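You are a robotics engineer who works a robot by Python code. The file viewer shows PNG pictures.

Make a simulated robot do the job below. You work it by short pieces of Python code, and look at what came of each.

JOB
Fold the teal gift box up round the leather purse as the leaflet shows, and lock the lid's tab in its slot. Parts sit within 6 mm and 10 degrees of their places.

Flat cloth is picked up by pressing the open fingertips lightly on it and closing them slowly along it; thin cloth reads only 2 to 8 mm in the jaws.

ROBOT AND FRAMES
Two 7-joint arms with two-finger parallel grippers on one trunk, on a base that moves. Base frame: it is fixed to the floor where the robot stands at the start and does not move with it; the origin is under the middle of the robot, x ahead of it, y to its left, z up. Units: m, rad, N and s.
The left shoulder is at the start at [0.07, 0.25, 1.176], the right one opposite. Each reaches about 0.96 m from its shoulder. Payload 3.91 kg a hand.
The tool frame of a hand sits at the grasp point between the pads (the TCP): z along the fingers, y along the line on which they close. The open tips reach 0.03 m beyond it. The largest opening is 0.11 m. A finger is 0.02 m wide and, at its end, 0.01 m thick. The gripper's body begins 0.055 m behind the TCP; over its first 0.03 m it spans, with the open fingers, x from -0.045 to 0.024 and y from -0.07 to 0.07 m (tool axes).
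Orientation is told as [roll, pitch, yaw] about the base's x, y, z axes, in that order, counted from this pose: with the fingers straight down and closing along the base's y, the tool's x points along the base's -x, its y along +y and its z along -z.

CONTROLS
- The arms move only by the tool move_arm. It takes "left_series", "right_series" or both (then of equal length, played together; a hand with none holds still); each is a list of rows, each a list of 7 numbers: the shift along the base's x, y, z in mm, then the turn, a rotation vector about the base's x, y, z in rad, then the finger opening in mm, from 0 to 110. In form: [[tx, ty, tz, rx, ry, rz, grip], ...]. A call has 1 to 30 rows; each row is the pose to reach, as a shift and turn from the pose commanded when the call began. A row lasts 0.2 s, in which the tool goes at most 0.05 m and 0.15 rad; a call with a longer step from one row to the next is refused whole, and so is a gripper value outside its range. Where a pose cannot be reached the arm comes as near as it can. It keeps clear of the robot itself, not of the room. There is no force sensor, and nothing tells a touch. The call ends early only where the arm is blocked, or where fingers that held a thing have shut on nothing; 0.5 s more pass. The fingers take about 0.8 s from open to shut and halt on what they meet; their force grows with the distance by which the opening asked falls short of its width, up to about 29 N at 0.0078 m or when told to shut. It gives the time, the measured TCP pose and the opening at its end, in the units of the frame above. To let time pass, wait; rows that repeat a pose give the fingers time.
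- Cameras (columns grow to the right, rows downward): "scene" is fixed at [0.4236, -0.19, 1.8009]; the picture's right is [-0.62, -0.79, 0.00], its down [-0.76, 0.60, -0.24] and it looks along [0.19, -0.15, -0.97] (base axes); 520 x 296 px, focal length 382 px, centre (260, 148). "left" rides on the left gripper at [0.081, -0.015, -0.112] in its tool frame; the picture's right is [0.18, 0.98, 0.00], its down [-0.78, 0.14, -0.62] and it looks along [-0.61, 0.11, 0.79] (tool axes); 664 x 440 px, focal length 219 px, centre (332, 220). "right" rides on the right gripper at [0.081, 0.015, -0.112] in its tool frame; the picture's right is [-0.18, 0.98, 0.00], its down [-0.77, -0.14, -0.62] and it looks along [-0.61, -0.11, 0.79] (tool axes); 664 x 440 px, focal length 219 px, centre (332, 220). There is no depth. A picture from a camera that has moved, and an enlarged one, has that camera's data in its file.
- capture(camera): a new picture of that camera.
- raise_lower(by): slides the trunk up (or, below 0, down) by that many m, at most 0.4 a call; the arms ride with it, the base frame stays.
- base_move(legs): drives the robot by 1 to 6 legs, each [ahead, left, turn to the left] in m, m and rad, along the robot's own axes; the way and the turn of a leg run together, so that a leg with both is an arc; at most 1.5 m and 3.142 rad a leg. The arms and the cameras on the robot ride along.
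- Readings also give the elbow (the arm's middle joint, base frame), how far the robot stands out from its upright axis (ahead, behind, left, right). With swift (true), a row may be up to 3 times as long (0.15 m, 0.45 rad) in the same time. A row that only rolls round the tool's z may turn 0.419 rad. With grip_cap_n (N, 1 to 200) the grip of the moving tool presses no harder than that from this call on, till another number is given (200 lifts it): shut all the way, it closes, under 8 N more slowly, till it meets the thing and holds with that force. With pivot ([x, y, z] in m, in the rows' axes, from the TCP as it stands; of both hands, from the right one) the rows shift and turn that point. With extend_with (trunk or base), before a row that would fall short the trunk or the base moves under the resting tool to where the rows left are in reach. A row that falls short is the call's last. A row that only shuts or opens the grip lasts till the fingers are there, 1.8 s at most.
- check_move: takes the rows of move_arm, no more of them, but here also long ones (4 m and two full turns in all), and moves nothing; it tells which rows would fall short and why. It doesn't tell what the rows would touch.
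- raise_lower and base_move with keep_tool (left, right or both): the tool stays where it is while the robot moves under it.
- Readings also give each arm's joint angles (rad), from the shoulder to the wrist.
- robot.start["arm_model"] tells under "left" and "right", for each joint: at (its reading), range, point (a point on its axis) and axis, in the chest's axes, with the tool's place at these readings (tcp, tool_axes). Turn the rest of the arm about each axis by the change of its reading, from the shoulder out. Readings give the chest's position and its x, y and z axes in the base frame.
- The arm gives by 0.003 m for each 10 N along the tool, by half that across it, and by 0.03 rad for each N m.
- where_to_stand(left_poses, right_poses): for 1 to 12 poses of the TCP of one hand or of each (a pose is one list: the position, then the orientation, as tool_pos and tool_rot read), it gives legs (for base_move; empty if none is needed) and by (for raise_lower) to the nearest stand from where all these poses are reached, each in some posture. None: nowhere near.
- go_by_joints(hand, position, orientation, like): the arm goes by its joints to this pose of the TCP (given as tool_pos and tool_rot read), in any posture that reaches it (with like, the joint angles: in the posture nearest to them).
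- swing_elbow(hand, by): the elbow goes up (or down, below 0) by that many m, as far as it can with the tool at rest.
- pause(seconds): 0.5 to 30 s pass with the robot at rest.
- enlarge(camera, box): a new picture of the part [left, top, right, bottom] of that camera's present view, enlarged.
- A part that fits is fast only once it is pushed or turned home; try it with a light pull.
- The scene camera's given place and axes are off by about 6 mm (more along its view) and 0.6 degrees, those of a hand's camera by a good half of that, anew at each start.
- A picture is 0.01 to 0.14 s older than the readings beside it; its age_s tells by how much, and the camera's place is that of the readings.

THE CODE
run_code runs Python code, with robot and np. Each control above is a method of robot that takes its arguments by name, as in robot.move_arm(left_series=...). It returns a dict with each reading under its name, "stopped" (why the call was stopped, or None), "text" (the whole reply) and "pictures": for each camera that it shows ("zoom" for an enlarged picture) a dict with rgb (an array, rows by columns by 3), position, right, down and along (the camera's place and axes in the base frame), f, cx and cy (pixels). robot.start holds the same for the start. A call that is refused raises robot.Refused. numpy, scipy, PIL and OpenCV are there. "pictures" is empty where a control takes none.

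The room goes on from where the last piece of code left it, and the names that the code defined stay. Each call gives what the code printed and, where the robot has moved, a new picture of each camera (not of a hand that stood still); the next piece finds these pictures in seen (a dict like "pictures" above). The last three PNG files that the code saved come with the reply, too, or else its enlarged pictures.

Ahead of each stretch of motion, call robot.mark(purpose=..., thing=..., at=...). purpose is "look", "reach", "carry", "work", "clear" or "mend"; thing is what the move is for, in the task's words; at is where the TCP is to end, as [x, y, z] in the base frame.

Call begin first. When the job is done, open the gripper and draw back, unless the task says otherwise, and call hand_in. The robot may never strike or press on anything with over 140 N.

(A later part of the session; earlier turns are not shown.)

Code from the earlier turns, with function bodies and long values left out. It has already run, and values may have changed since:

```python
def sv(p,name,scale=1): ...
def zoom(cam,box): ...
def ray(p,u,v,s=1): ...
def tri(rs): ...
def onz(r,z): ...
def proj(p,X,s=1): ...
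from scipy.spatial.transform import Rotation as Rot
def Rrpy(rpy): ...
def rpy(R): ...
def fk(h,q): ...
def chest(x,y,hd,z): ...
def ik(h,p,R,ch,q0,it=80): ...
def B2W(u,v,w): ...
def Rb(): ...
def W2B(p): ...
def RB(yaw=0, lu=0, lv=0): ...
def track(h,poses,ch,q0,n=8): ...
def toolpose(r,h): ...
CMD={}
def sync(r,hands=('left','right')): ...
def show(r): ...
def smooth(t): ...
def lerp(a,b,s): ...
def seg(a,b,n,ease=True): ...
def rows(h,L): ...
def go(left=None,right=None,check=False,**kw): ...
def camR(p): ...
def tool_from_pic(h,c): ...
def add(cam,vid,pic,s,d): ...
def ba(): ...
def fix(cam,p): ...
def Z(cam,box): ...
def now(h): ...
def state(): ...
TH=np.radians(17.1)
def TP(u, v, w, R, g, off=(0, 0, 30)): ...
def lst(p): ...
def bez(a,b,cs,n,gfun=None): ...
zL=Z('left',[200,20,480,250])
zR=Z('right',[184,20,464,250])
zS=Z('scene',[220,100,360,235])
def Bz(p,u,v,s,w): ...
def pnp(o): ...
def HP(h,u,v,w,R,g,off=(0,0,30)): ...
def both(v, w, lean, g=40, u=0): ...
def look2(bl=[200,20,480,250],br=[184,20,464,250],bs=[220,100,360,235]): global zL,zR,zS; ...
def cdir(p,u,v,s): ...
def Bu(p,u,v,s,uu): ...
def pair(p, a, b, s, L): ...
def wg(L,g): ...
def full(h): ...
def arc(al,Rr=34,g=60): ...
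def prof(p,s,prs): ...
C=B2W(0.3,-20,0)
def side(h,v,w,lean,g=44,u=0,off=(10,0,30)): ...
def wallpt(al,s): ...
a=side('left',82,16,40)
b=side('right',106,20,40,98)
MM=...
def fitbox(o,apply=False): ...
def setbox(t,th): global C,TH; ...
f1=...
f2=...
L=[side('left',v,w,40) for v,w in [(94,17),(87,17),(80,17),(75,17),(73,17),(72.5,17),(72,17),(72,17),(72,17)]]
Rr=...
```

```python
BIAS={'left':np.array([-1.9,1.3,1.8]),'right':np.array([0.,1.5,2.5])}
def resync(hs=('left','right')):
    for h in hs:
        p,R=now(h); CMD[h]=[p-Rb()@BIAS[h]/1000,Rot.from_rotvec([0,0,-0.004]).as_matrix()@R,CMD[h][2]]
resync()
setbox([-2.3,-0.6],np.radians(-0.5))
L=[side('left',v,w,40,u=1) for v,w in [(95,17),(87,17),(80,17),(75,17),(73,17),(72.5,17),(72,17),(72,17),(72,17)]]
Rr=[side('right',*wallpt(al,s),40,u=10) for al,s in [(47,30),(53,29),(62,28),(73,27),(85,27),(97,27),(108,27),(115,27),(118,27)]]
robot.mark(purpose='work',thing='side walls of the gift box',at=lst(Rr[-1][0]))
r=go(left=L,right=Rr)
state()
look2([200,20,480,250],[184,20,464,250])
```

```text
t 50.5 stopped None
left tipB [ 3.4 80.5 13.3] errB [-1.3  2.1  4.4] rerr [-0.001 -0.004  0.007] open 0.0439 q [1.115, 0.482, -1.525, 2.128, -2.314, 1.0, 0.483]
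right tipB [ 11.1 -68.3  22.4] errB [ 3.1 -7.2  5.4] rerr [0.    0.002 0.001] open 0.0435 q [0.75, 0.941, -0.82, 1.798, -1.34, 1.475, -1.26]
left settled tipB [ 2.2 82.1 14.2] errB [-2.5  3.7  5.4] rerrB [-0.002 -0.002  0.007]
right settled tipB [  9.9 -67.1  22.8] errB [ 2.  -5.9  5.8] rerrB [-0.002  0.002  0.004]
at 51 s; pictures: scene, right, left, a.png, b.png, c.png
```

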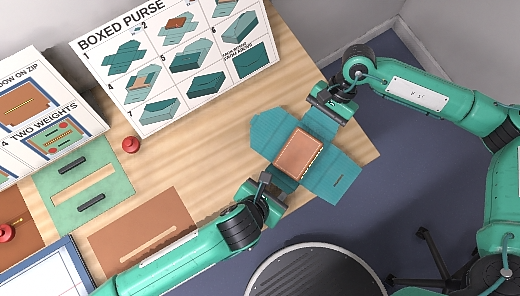

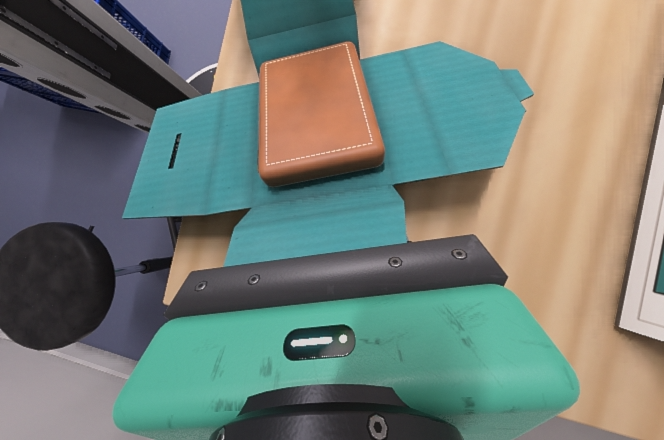

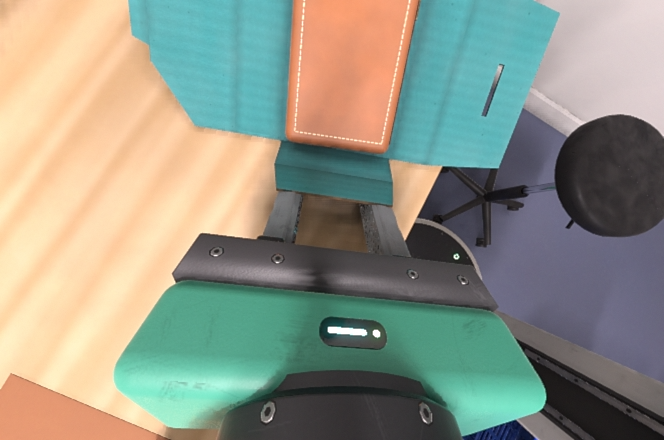

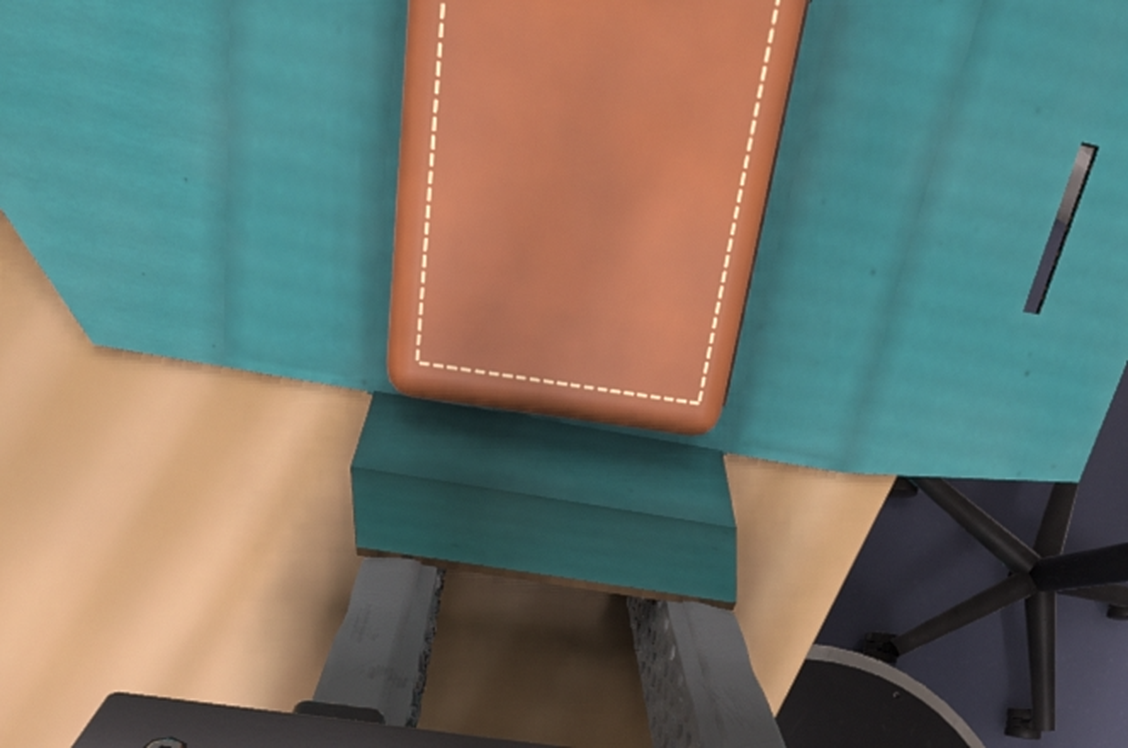

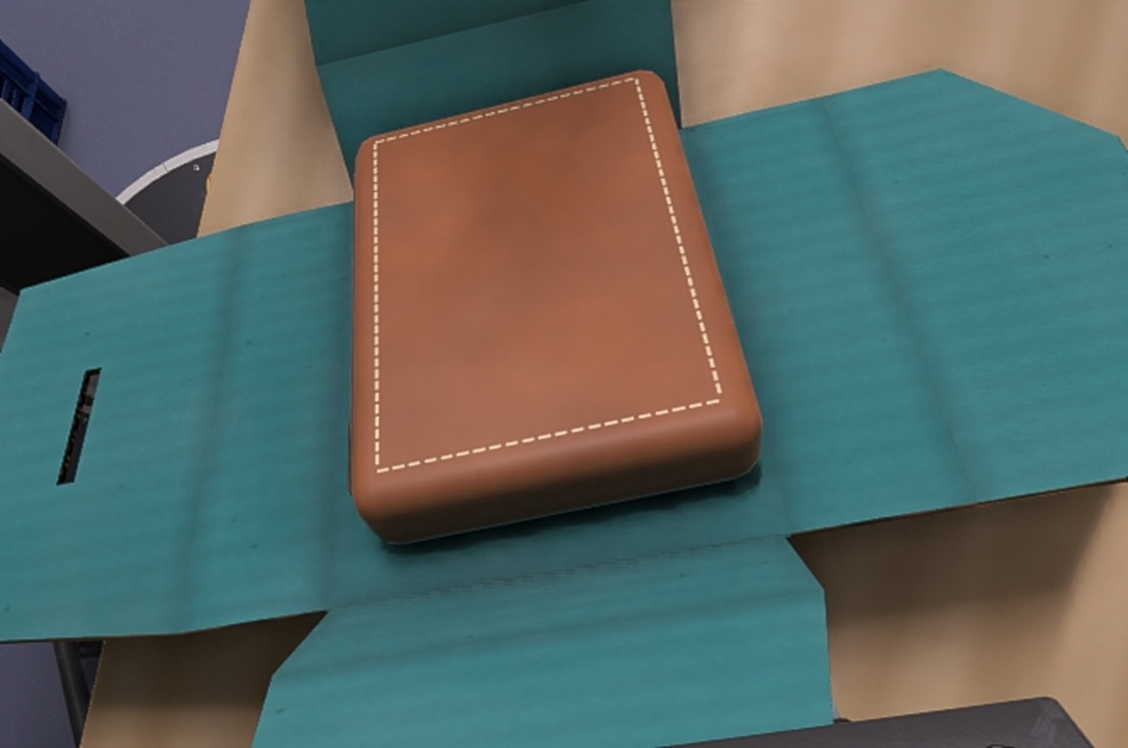

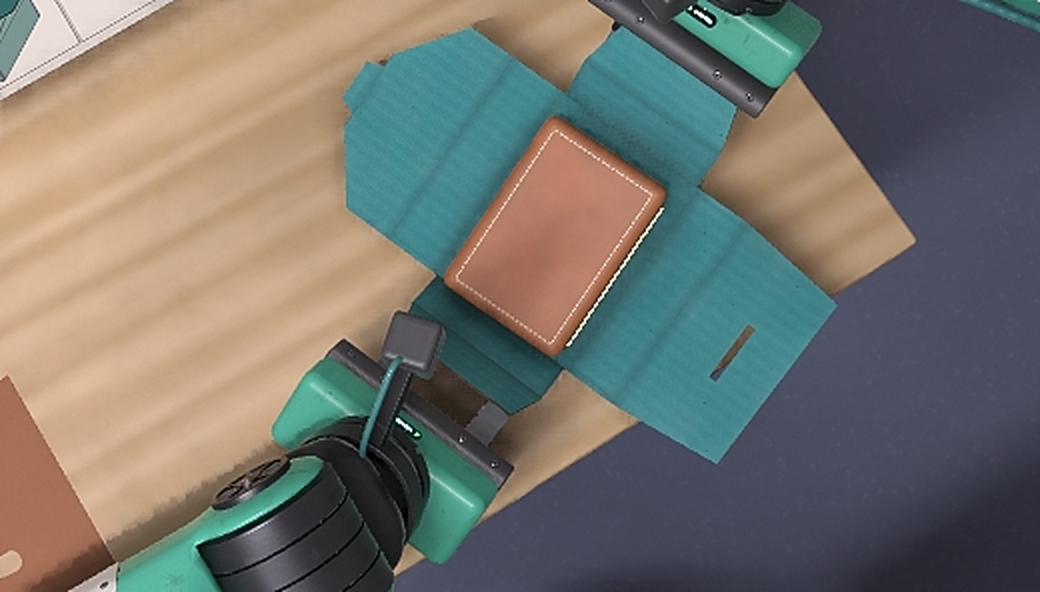

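```python
print(r['text'])
prof(zL,1.7,[((373,391),(724,452),91.2),((351,466),(736,528),91.2),((356,547),(736,603),75.2)])
print('R base',pair(zR,(328,611),(786,535),1.7,91.2),'Rwall',pair(zR,(272,676),(824,588),1.7,91.2),'Lwall',pair(zR,(317,66),(671,-18),1.7,91.2))
print('purse',pair(zL,(417,362),(701,403),1.7,65.3),pair(zR,(377,471),(721,400),1.7,65.3),pair(zR,(375,143),(636,79),1.7,65.3))
print('Rtip',tri([ray(zS,737,107,2),ray(full('right'),221,277)]))
zR=Z('right',[190,170,470,300]); sv(zR,'b.png',1.7)
zL=Z('left',[250,140,420,260]); sv(zL,'a.png',1.7)
z=Z('scene',[280,70,380,160]); sv(z,'c.png',2)
```

```text
time_s: 50.5
left_tool_pos: [0.5054, -0.2927, 0.8862]
left_tool_rot: [-0.005, 0.7, 1.822]
left_opening: 0.0439
left_joint angles: [1.115, 0.482, -1.525, 2.128, -2.314, 1.0, 0.483]
left_elbow: [0.5069, 0.1947, 1.0162]
right_tool_pos: [0.5589, -0.4725, 0.8954]
right_tool_rot: [0.007, 0.699, -1.318]
right_opening: 0.0435
right_joint angles: [0.75, 0.941, -0.82, 1.798, -1.34, 1.475, -1.26]
right_elbow: [0.265, -0.7661, 1.006]
left joints allow a turn about the tool's z of: [4.712, -3.491]
right joints allow a turn about the tool's z of: [4.363, -1.745]
trunk travel left (down, up): [-0.612, 0.328]
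robot x, y, heading: [0.0693, -0.1797, -0.1]
stands out: [0.616, 0.29, 0.482, 0.653]
chest position: [0.0745, -0.1817, 1.1762]
chest axes: [[0.995, -0.1, -0.0029], [0.1, 0.995, 0.0017], [0.0027, -0.002, 1.0]]
[array([ 3.5, 46.4,  2.3]), array([ 3.2, 69.8, 17.4]), array([ 3.1, 91.8, 44. ])] [(32.9, 27.8), (50.4, 34.5)]
R base (array([-41.8, -74.3,  50.5]), array([ 49.4, -73.3,  50.5])) Rwall (array([-41.8, -87.5,  73.8]), array([ 49.4, -86.3,  73.8])) Lwall (array([-42.8,  70.5,  18.2]), array([48.4, 70.9, 18.2]))
purse (array([37.1, 46.1, 23. ]), array([-28.2,  43.4,  23. ])) (array([-25.1, -50.6,  58.5]), array([ 40.1, -48.5,  58.5])) (array([-28.9,  43.6,  22.2]), array([36.4, 45.3, 22.2]))
Rtip (array([ 0.5207, -0.502 ,  0.9507]), [np.float64(2.4), np.float64(2.4)])
at 51 s; pictures: b.png, a.png, c.png
```

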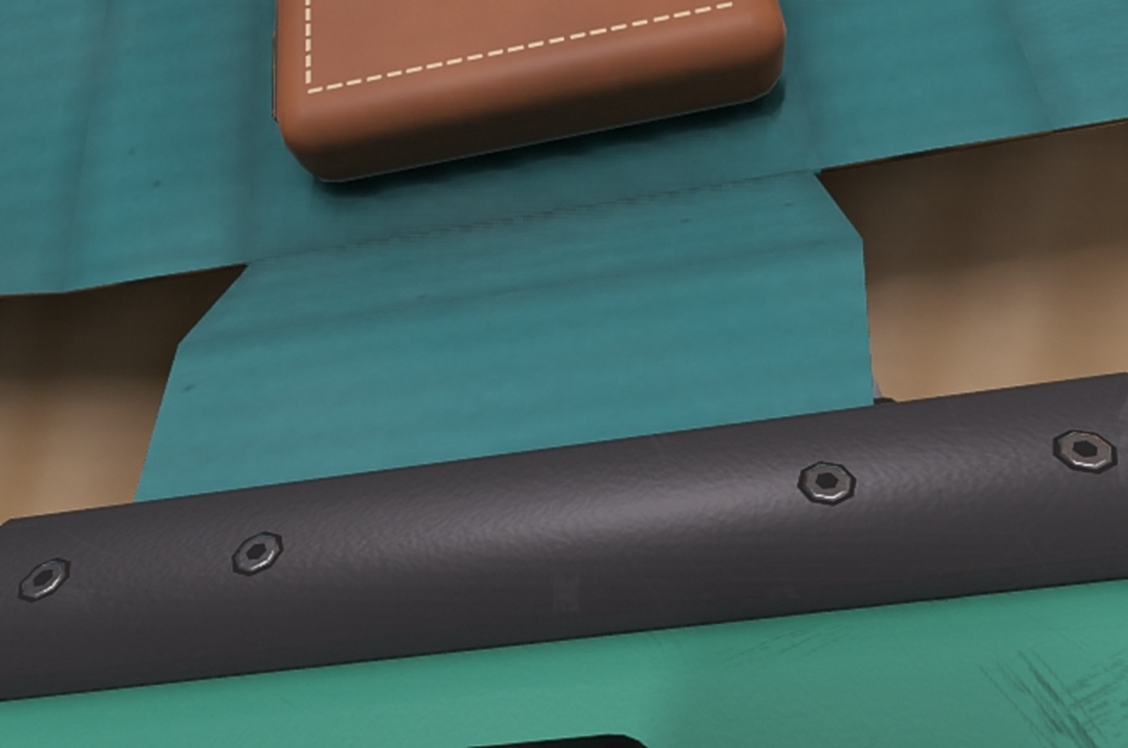

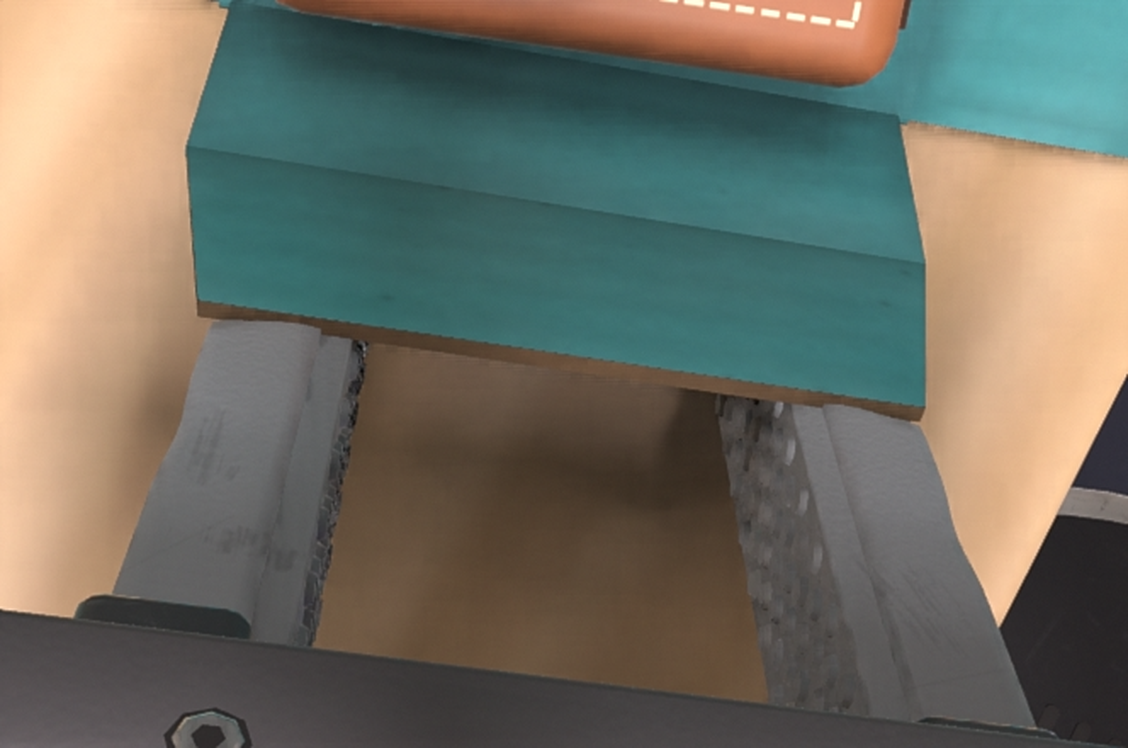

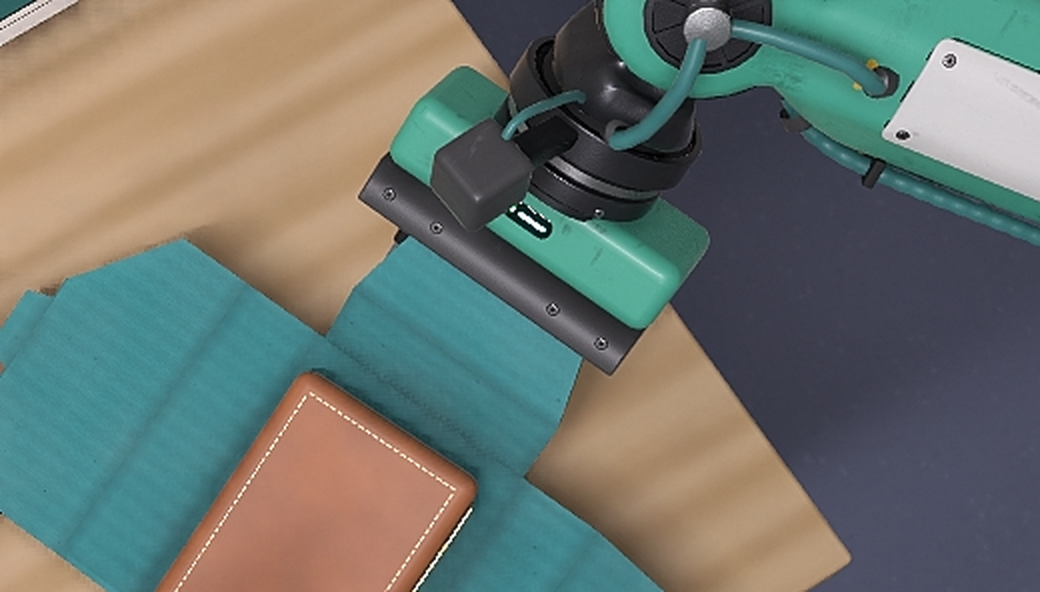

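```python
a=side('left',90,17,40,u=1); b=side('right',118,17,40,u=8)
robot.mark(purpose='mend',thing='gift box',at=lst(b[0]))
r=go(left=seg(CMD['left'],a,12),right=seg(CMD['right'],b,12))
state()
look2([200,20,480,250],[184,20,464,250])
```

```text
t 53.4 stopped None
left tipB [ 2.5 97.  11.9] errB [-2.2  0.5  3.1] rerr [ 0.002 -0.002  0.005] open 0.0439 q [1.105, 0.52, -1.527, 2.159, -2.316, 0.998, 0.475]
right tipB [   9.1 -126.9   10.2] errB [3.1 0.5 1.1] rerr [0.002 0.001 0.002] open 0.0435 q [0.738, 0.984, -0.798, 1.676, -1.3, 1.522, -1.414]
left settled tipB [ 3.3 98.2 10.7] errB [-1.4  1.8  1.9] rerrB [ 0.001 -0.003  0.007]
right settled tipB [   8.1 -126.5   11.3] errB [2.2 1.  2.3] rerrB [-0.001  0.003  0.005]
at 53 s; pictures: scene, right, left, a.png, b.png, c.png
```

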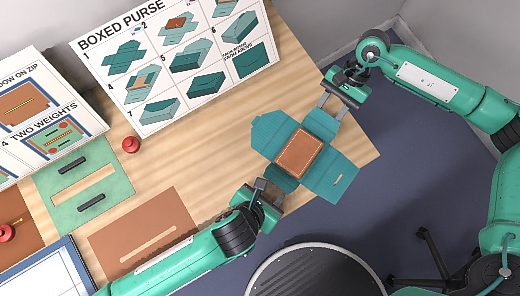

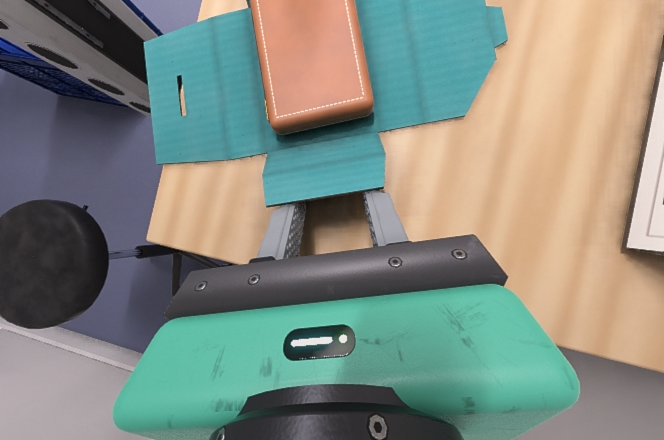

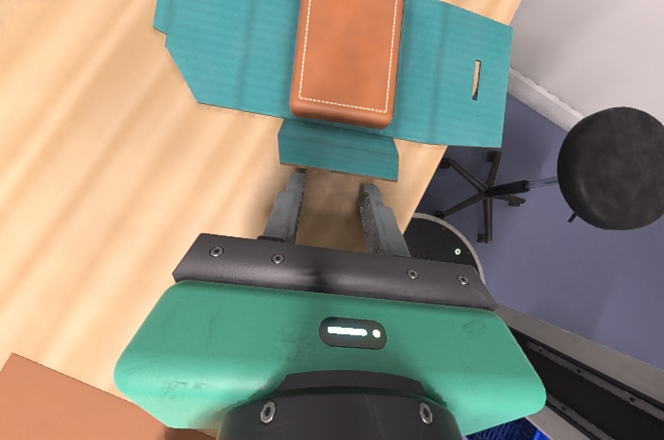

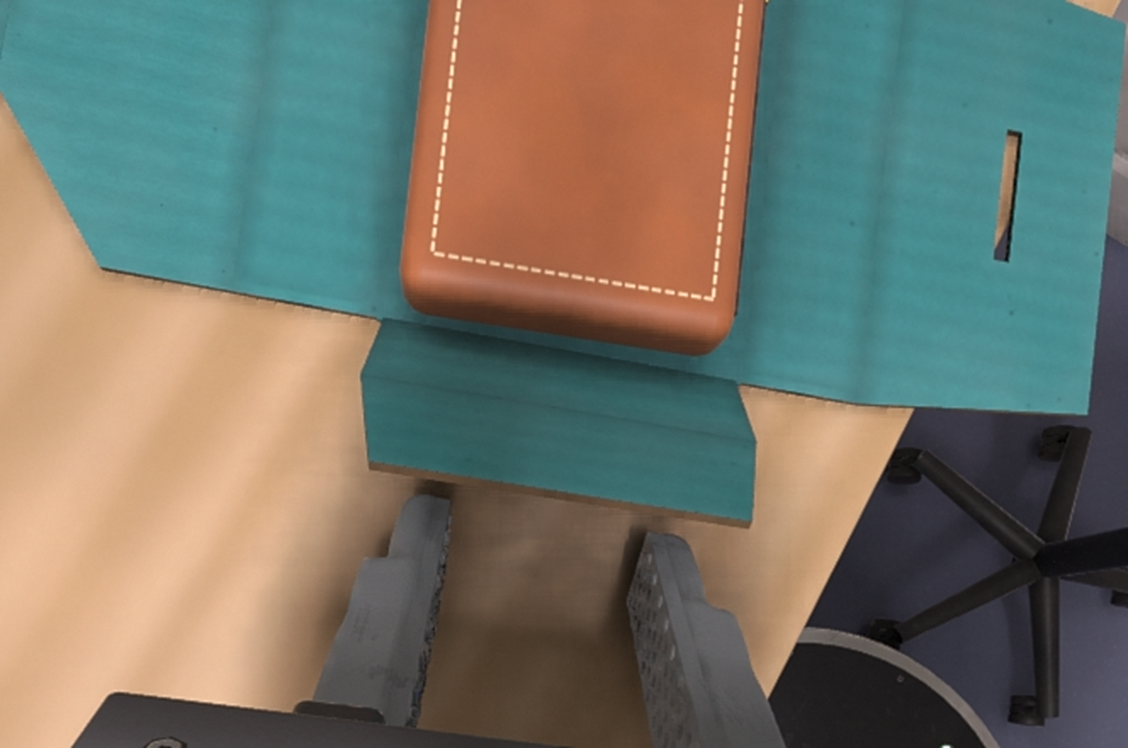

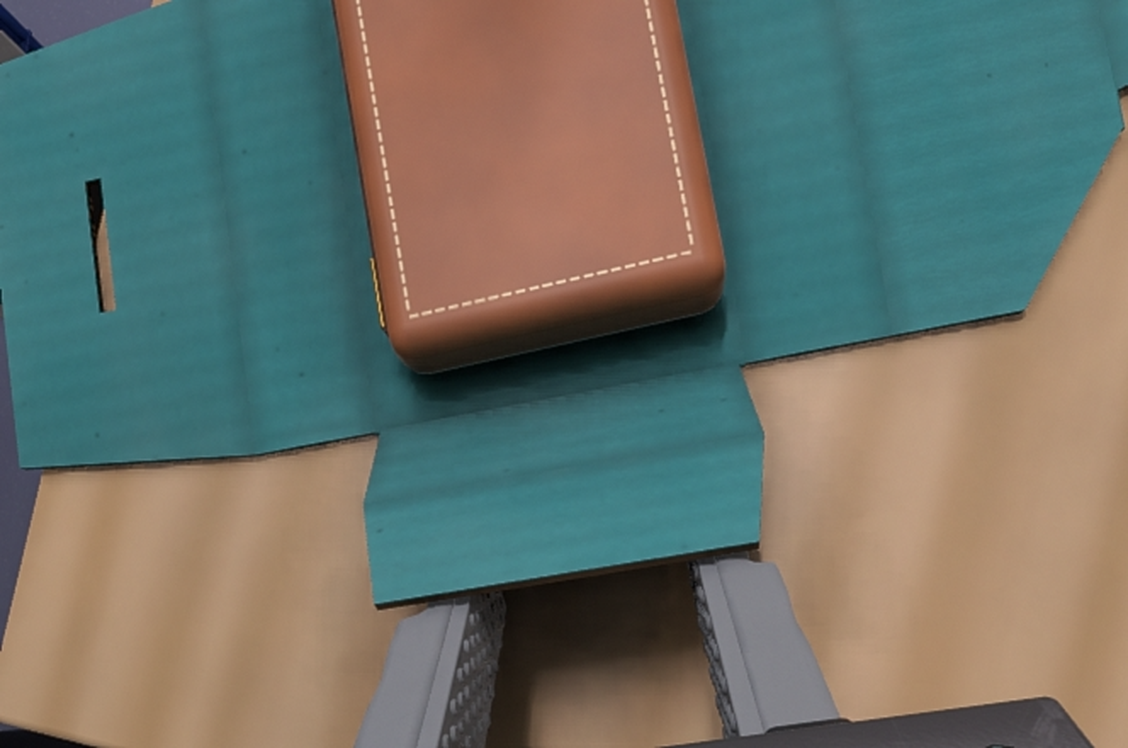

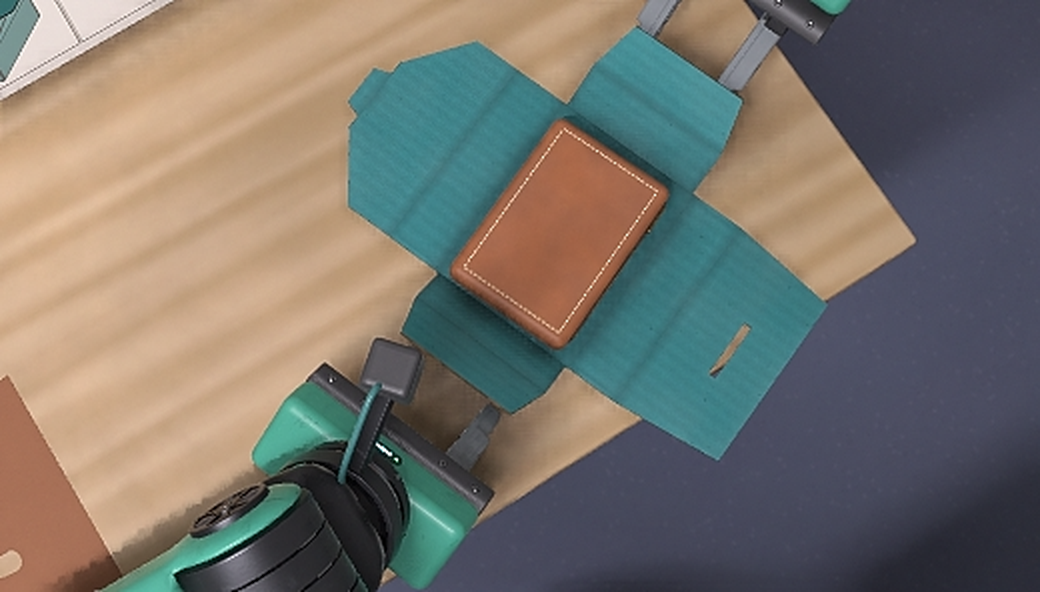

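```python
f1=fitbox([(zL,1.7,'lidL',(102,267)),(zL,1.7,'baseBL',(383,319)),(zL,1.7,'baseFL',(738,382)),(zL,1.7,'frontL',(1088,413))])
f2=fitbox([(zR,1.7,'lidR',(1026,310)),(zR,1.7,'baseBR',(741,364)),(zR,1.7,'baseFR',(379,432)),(zR,1.7,'frontR',(20,467))])
f3=fitbox([(zS,2,'lidR',(476,41)),(zS,2,'lidL',(349,205)),(zS,2,'frontL',(718,460)),(zS,2,'frontR',(828,304))])
setbox((f1[0]+f2[0]+f3[0])/3,(f1[1]+f2[1]+f3[1])/3)
prof(zL,1.7,[((383,319),(738,382),91.2),((360,375),(756,441),91.2),((369,461),(752,521),75.2)])
prof(zR,1.7,[((379,432),(741,364),91.2),((364,505),(764,434),91.2),((374,604),(759,542),75.2)])
print(pair(zL,(432,254),(714,299),1.7,65.3),pair(zR,(410,317),(693,252),1.7,65.3)); state(); print(C,np.degrees(TH))
print('table corner',W2B([0.408,-0.568,0.85]),W2B([0.55,-0.584,0.85]),W2B([0.4335,-0.313,0.85]))
```

```text
shift [  5.1 -18.6] turn 0.77 res [[0.4, -0.4], [-0.0, 0.3], [0.0, 0.4], [-0.4, -0.3]]
shift [  3.5 -19.7] turn 0.36 res [[1.9, 0.2], [0.7, -0.2], [-0.5, -0.4], [-2.2, 0.4]]
shift [  4.9 -18.9] turn 0.63 res [[0.8, 0.2], [0.1, -0.3], [-0.4, 0.3], [-0.6, -0.2]]
[array([ 0.4, 64.3,  1.7]), array([ 0.6, 85.8, 19.4]), array([  0.4, 110.7,  42.5])] [(39.5, 27.8), (42.9, 34.0)]
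[array([ -0.9, -65.4,   4. ]), array([ -1.1, -88.1,  19.6]), array([  -1.2, -114.8,   41.1])] [(34.6, 27.5), (38.8, 34.3)]
(array([34.4, 56.3, 19.6]), array([-30.9,  54.3,  19.6])) (array([-29.7, -47.1,  20.4]), array([ 35.5, -45.5,  20.4]))
left settled tipB [ -0.  117.3  10.7] errB [-1.4  1.8  1.9] rerrB [ 0.001 -0.003  0.007]
right settled tipB [   2.4 -107.4   11.3] errB [2.2 1.  2.3] rerrB [-0.001  0.003  0.005]
[ 0.5359 -0.4077  0.85  ] 14.77534735270181
table corner [-164.5329 -122.4235    0.    ] [ -31.3088 -174.1086    0.    ] [-74.8435 117.6412   0.    ]
at 53 s; pictures: none, as the robot has not moved
```

```python
OFF={'left':np.array([2.0,-1.2,-1.9]),'right':np.array([-2.6,-1.7,-1.4])}
def pin(al,s=27): 
    a=np.radians(al); return 63.8+s*np.cos(a),0.85+s*np.sin(a)
def wp(h,al,g,lean=20,s=27,dw=0): 
    v,w=pin(al,s); return side(h,v,w+dw,lean,g,0,(0,0,26))
a=wp('left',41,103); b=wp('right',37,103)
robot.mark(purpose='reach',thing='side walls of the gift box',at=lst(b[0]))
r=go(left=wg([CMD['left']]+seg(CMD['left'],a,6),103),right=wg([CMD['right']]+seg(CMD['right'],b,6),103))
state()
look2([200,60,480,250],[184,60,464,250],None)
```

```text
t 55.7 stopped None
left tipB [-0.1 82.7 15.2] errB [-2.2  1.1  2.3] rerr [ 0.001 -0.002  0.004] open 0.1032 q [1.274, 0.271, -1.555, 1.955, -2.025, 1.306, 0.482]
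right tipB [ -0.5 -84.5  14.2] errB [2.2 1.1 2.2] rerr [ 0.003  0.004 -0.001] open 0.1025 q [0.841, 0.967, -0.904, 1.89, -1.616, 1.567, -1.141]
left settled tipB [-0.8 83.3 15.5] errB [-2.9  1.7  2.6] rerrB [ 0.    -0.001  0.005]
right settled tipB [ -1.2 -84.1  13.8] errB [1.4 1.6 1.9] rerrB [ 0.001  0.002 -0.002]
at 56 s; pictures: scene, right, left, a.png, b.png
```

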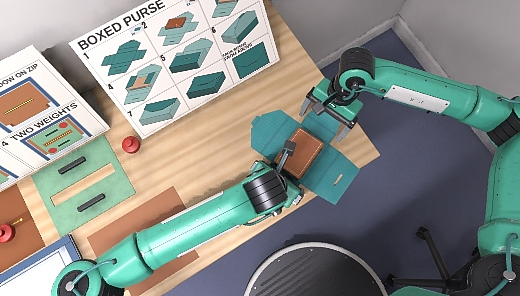

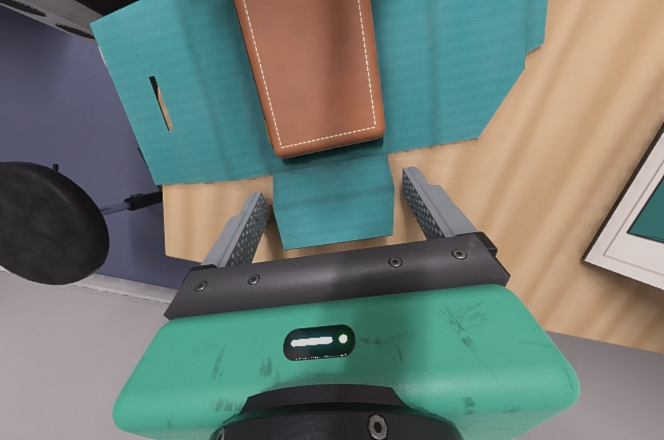

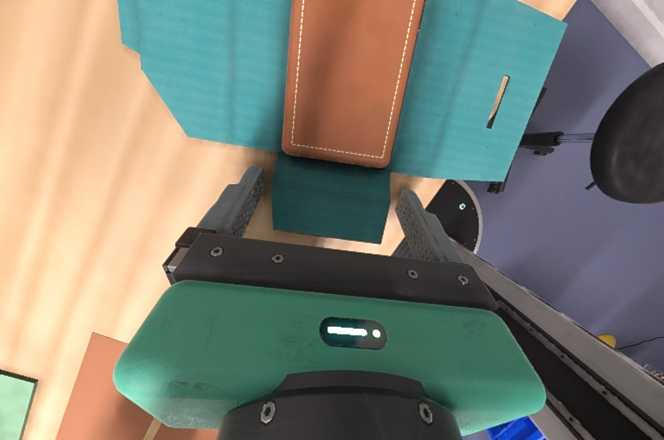

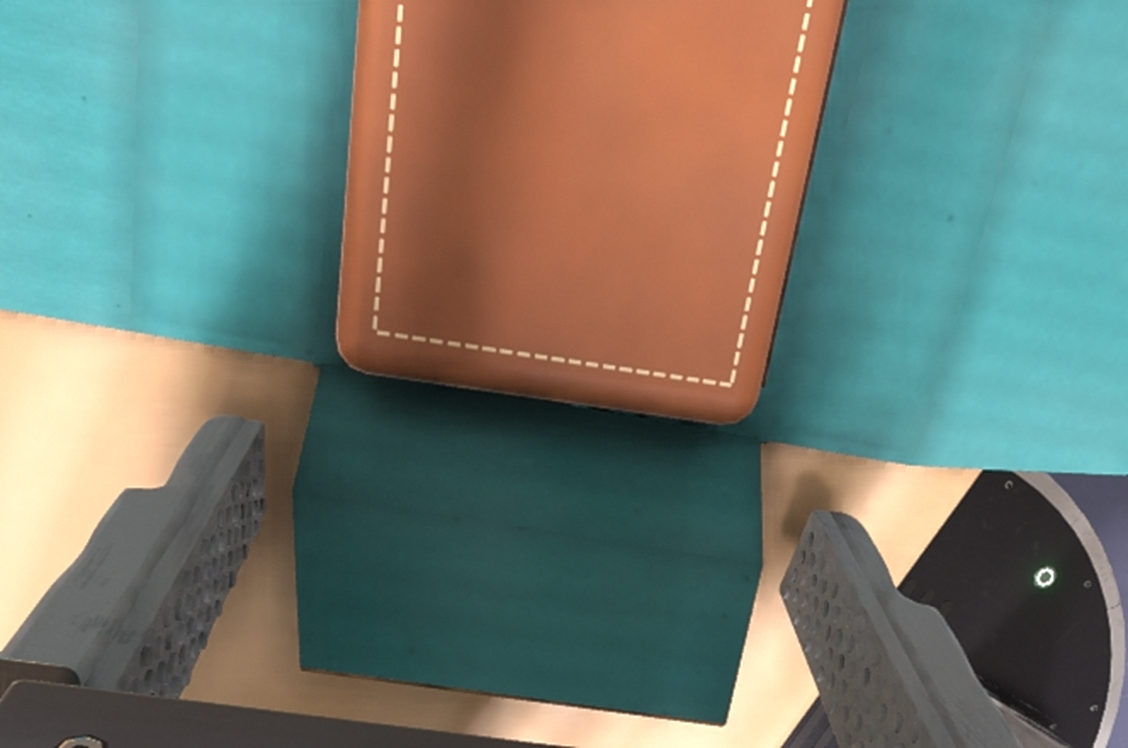

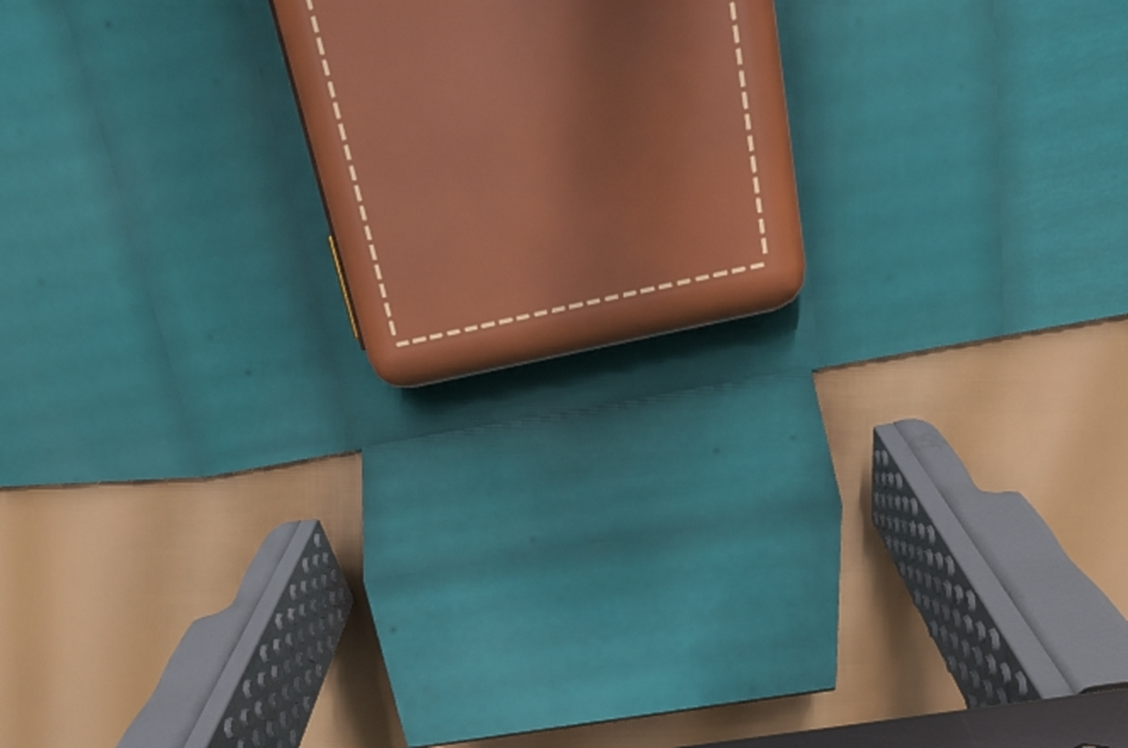

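```python
robot.mark(purpose='work',thing='side walls of the gift box',at=lst(wp('right',100,60)[0]))
r=go(left=wg([CMD['left']],60),right=wg([CMD['right']],60),grip_cap_n=6)
if min(r['left_opening'],r['right_opening'])>0.087:
    L=[wp('left',al,60) for al in (43,48,54,60,66,71,74,75)]
    Rr=[wp('right',al,60) for al in (41,49,59,70,81,91,97,100)]
    r=go(left=L,right=Rr)
state()
look2([200,60,480,250],[184,60,464,250])
```

```text
t 57.1 stopped None
left tipB [-0.5 82.  16.3] errB [-2.6  0.4  3.4] rerr [ 0.001 -0.003  0.001] open 0.0904 q [1.274, 0.271, -1.555, 1.953, -2.025, 1.307, 0.48]
right tipB [ -0.1 -84.8  14.1] errB [2.5 0.7 2.1] rerr [ 0.003  0.002 -0.001] open 0.0902 q [0.84, 0.969, -0.902, 1.89, -1.614, 1.566, -1.145]
t 58.9 stopped None
left tipB [-0.4 70.3 24.6] errB [-2.4  2.1  3.3] rerr [ 0.002 -0.002  0.   ] open 0.0905 q [1.288, 0.241, -1.543, 1.923, -2.005, 1.318, 0.473]
right tipB [  0.6 -59.5  23.2] errB [ 3.1 -0.   0.9] rerr [-0.001 -0.003  0.003] open 0.0903 q [0.86, 0.937, -0.911, 1.939, -1.627, 1.587, -1.07]
left settled tipB [ 0.  70.2 22.3] errB [-2.1  1.8  1.1] rerrB [ 0.004 -0.002  0.002]
right settled tipB [ -1.6 -58.5  25.6] errB [1.1 1.1 3.4] rerrB [-0.005  0.     0.003]
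at 59 s; pictures: scene, right, left, a.png, b.png, c.png
```

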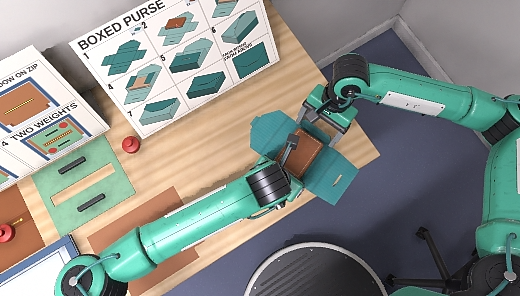

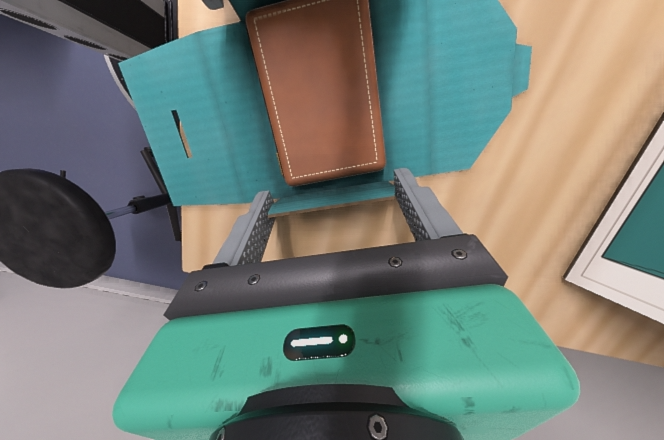

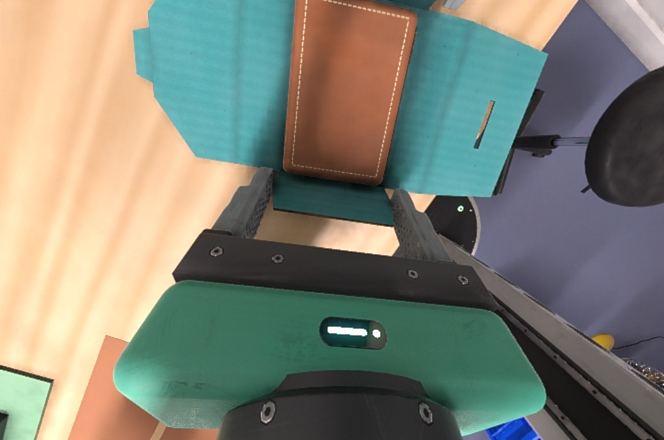

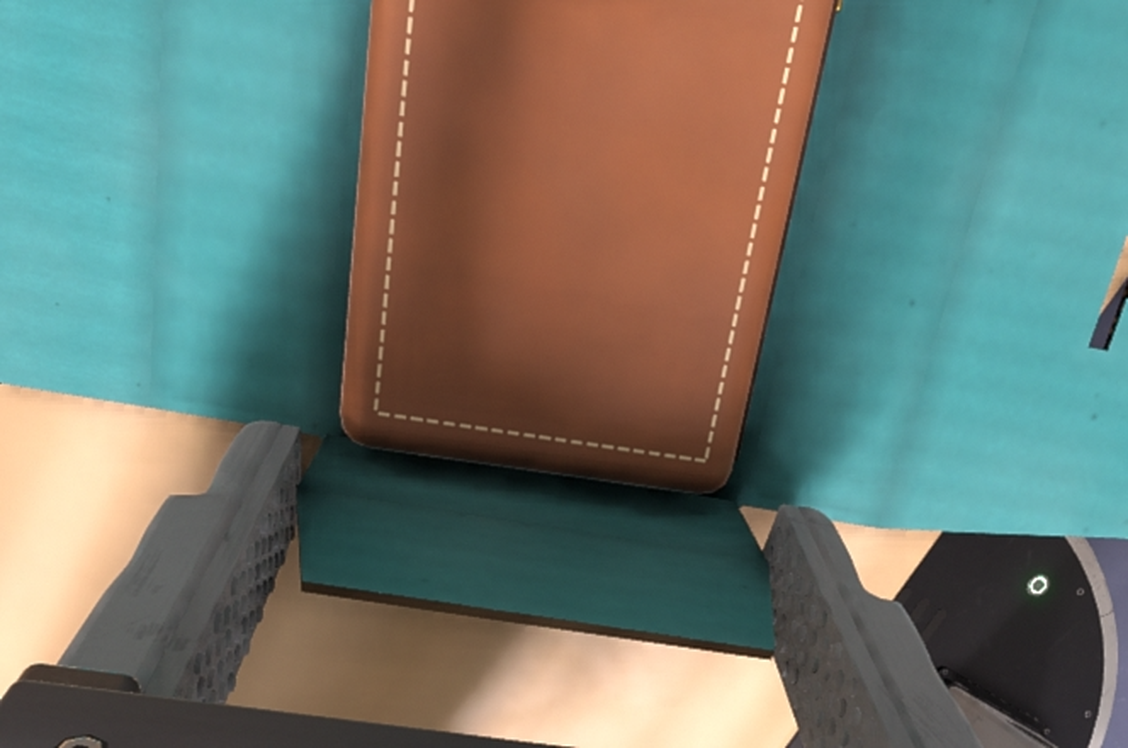

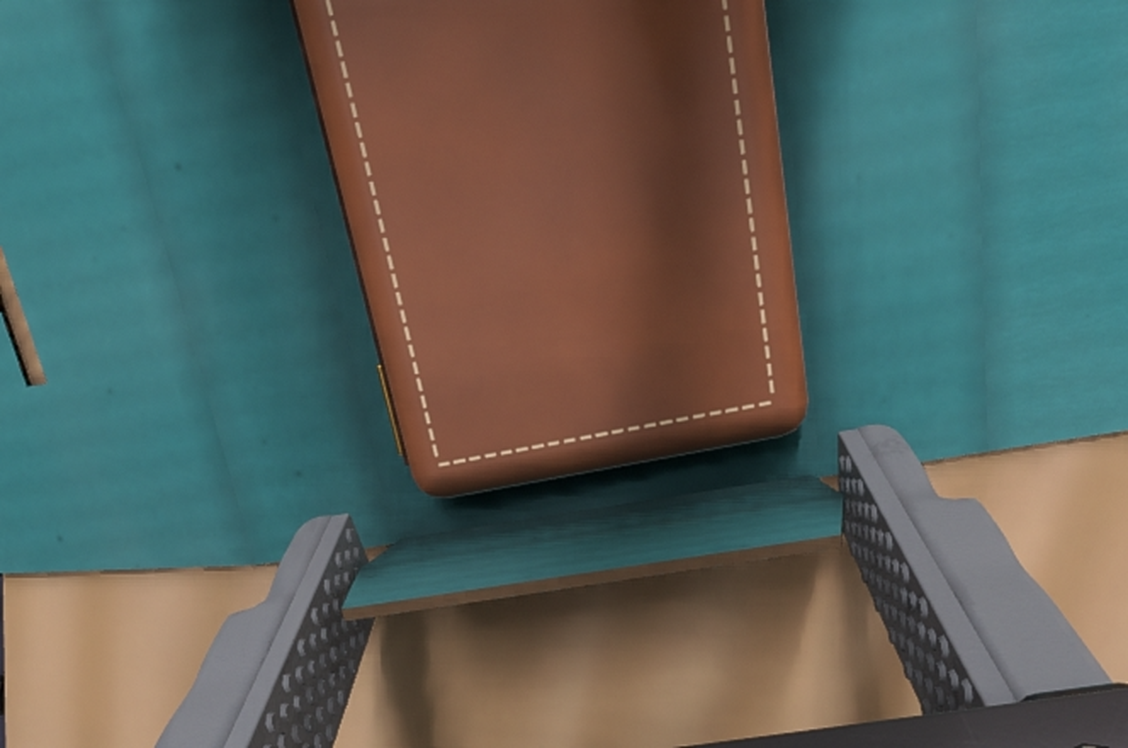

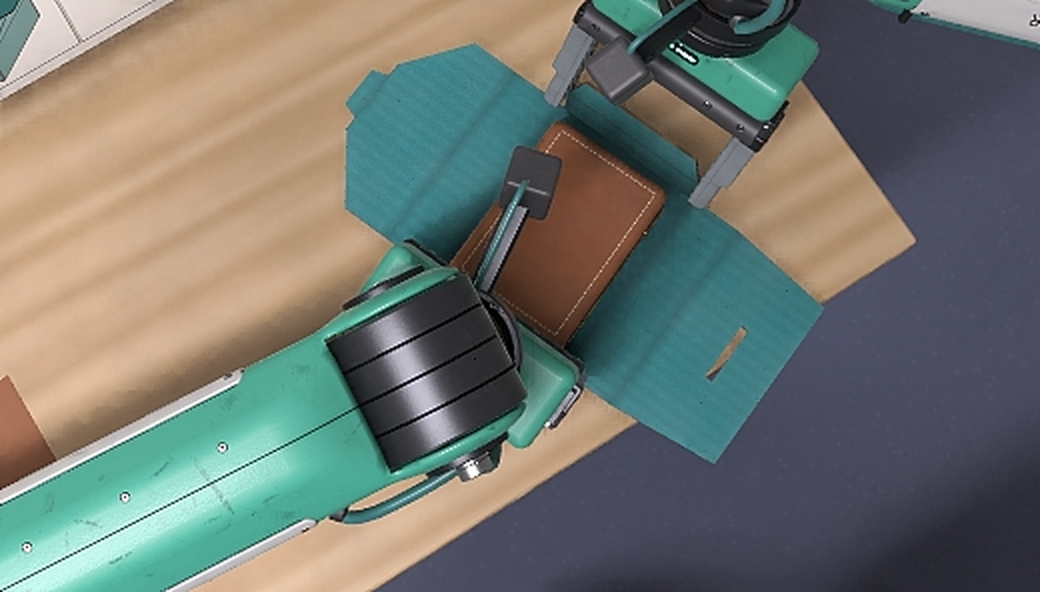

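```python
fL=full('left'); fR=full('right')
f1=fitbox([(fL,1,'lidL',(197,157)),(fL,1,'frontL',(493,195.5)),(fL,1,'frontR',(548,54))])
f2=fitbox([(fR,1,'lidR',(469,169)),(fR,1,'frontR',(172,206)),(fR,1,'frontL',(119,62))])
f3=fitbox([(zS,2,'lidR',(473,43)),(zS,2,'lidL',(345,207)),(zS,2,'frontL',(714,463)),(zS,2,'frontR',(824,307))])
tl=np.mean(pair(zL,(301,581),(774,650),1.7,75.2),0); tr=np.mean(pair(zR,(342,607),(841,535),1.7,75.2),0)
print(tl,tr, np.degrees(np.arctan2(tl[2]-0.85,tl[1]-f1[0][1]-63)),np.degrees(np.arctan2(tr[2]-0.85,-tr[1]+f2[0][1]-63)))
print(Bu(zL,297,490,1.7,45.6),Bu(zL,764,550,1.7,-45.6),Bu(zR,358,570,1.7,-46.6),Bu(zR,842,494,1.7,44.6))
for h in ('left','right'):
    p,R=now(h); print(h,[W2B(p+R@np.array([x,0,z])).round(1) for x,z in ((0.01,0.03),(-0.01,0.03),(0,0.026))], W2B(full(h)['position']).round(1))
```

```text
shift [-1.2  1.1] turn -0.06 res [[0.6, -0.1], [-0.9, -0.6], [0.3, 0.7]]
shift [-3.1  3.1] turn -0.51 res [[3.1, -0.3], [-2.7, -1.1], [-0.4, 1.4]]
shift [1.3 2.7] turn -0.08 res [[0.8, 0.1], [0.3, -0.2], [-0.5, 0.3], [-0.5, -0.1]]
[ 0.3 79.5 61.2] [ -1.5 -59.   65.7] 75.66992370696651 90.79667438942619
[45.6 72.  28.3] [-45.6  70.7  23.4] [-46.6 -59.3  34.9] [ 44.6 -60.8  27.6]
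left [array([ 0. , 60.8, 25.7]), array([ 0. , 79.6, 18.9]), array([-0. , 71.5, 26.1])] [ 16.3  40.7 189.5]
right [array([ -1.6, -49.1,  29. ]), array([ -1.5, -67.9,  22.2]), array([ -1.6, -59.9,  29.3])] [ 11.1 -29.5 190.2]
at 59 s; pictures: none, as the robot has not moved
```

```python
setbox([0,2.5],0)
Rr=[wp('right',al,60,lean=ln,dw=-0.4) for al,ln in ((98,20.3),(105,21),(113,22),(120,23),(123,23))]
robot.mark(purpose='work',thing='side walls of the gift box',at=lst(Rr[-1][0]))
r=go(right=Rr)
state()
look2([200,0,480,250],[184,60,464,250])
```

```text
t 60.3 stopped None
left tipB [-0.6 68.  24.7] errB [-2.8  2.3  3.4] rerr [ 0.002 -0.004  0.003] open 0.0905 q [1.288, 0.241, -1.543, 1.923, -2.007, 1.318, 0.476]
right tipB [ -0.2 -50.7  21.3] errB [ 2.4 -1.5  3.3] rerr [ 0.002 -0.001  0.002] open 0.0902 q [0.836, 0.93, -0.901, 1.936, -1.593, 1.555, -1.079]
left settled tipB [-0.1 68.1 25.2] errB [-2.2  2.3  4. ] rerrB [ 0.001 -0.004  0.004]
right settled tipB [ -1.8 -48.9  22.1] errB [0.7 0.3 4. ] rerrB [ 0.001 -0.003  0.004]
at 60 s; pictures: scene, right, a.png, b.png, c.png
```

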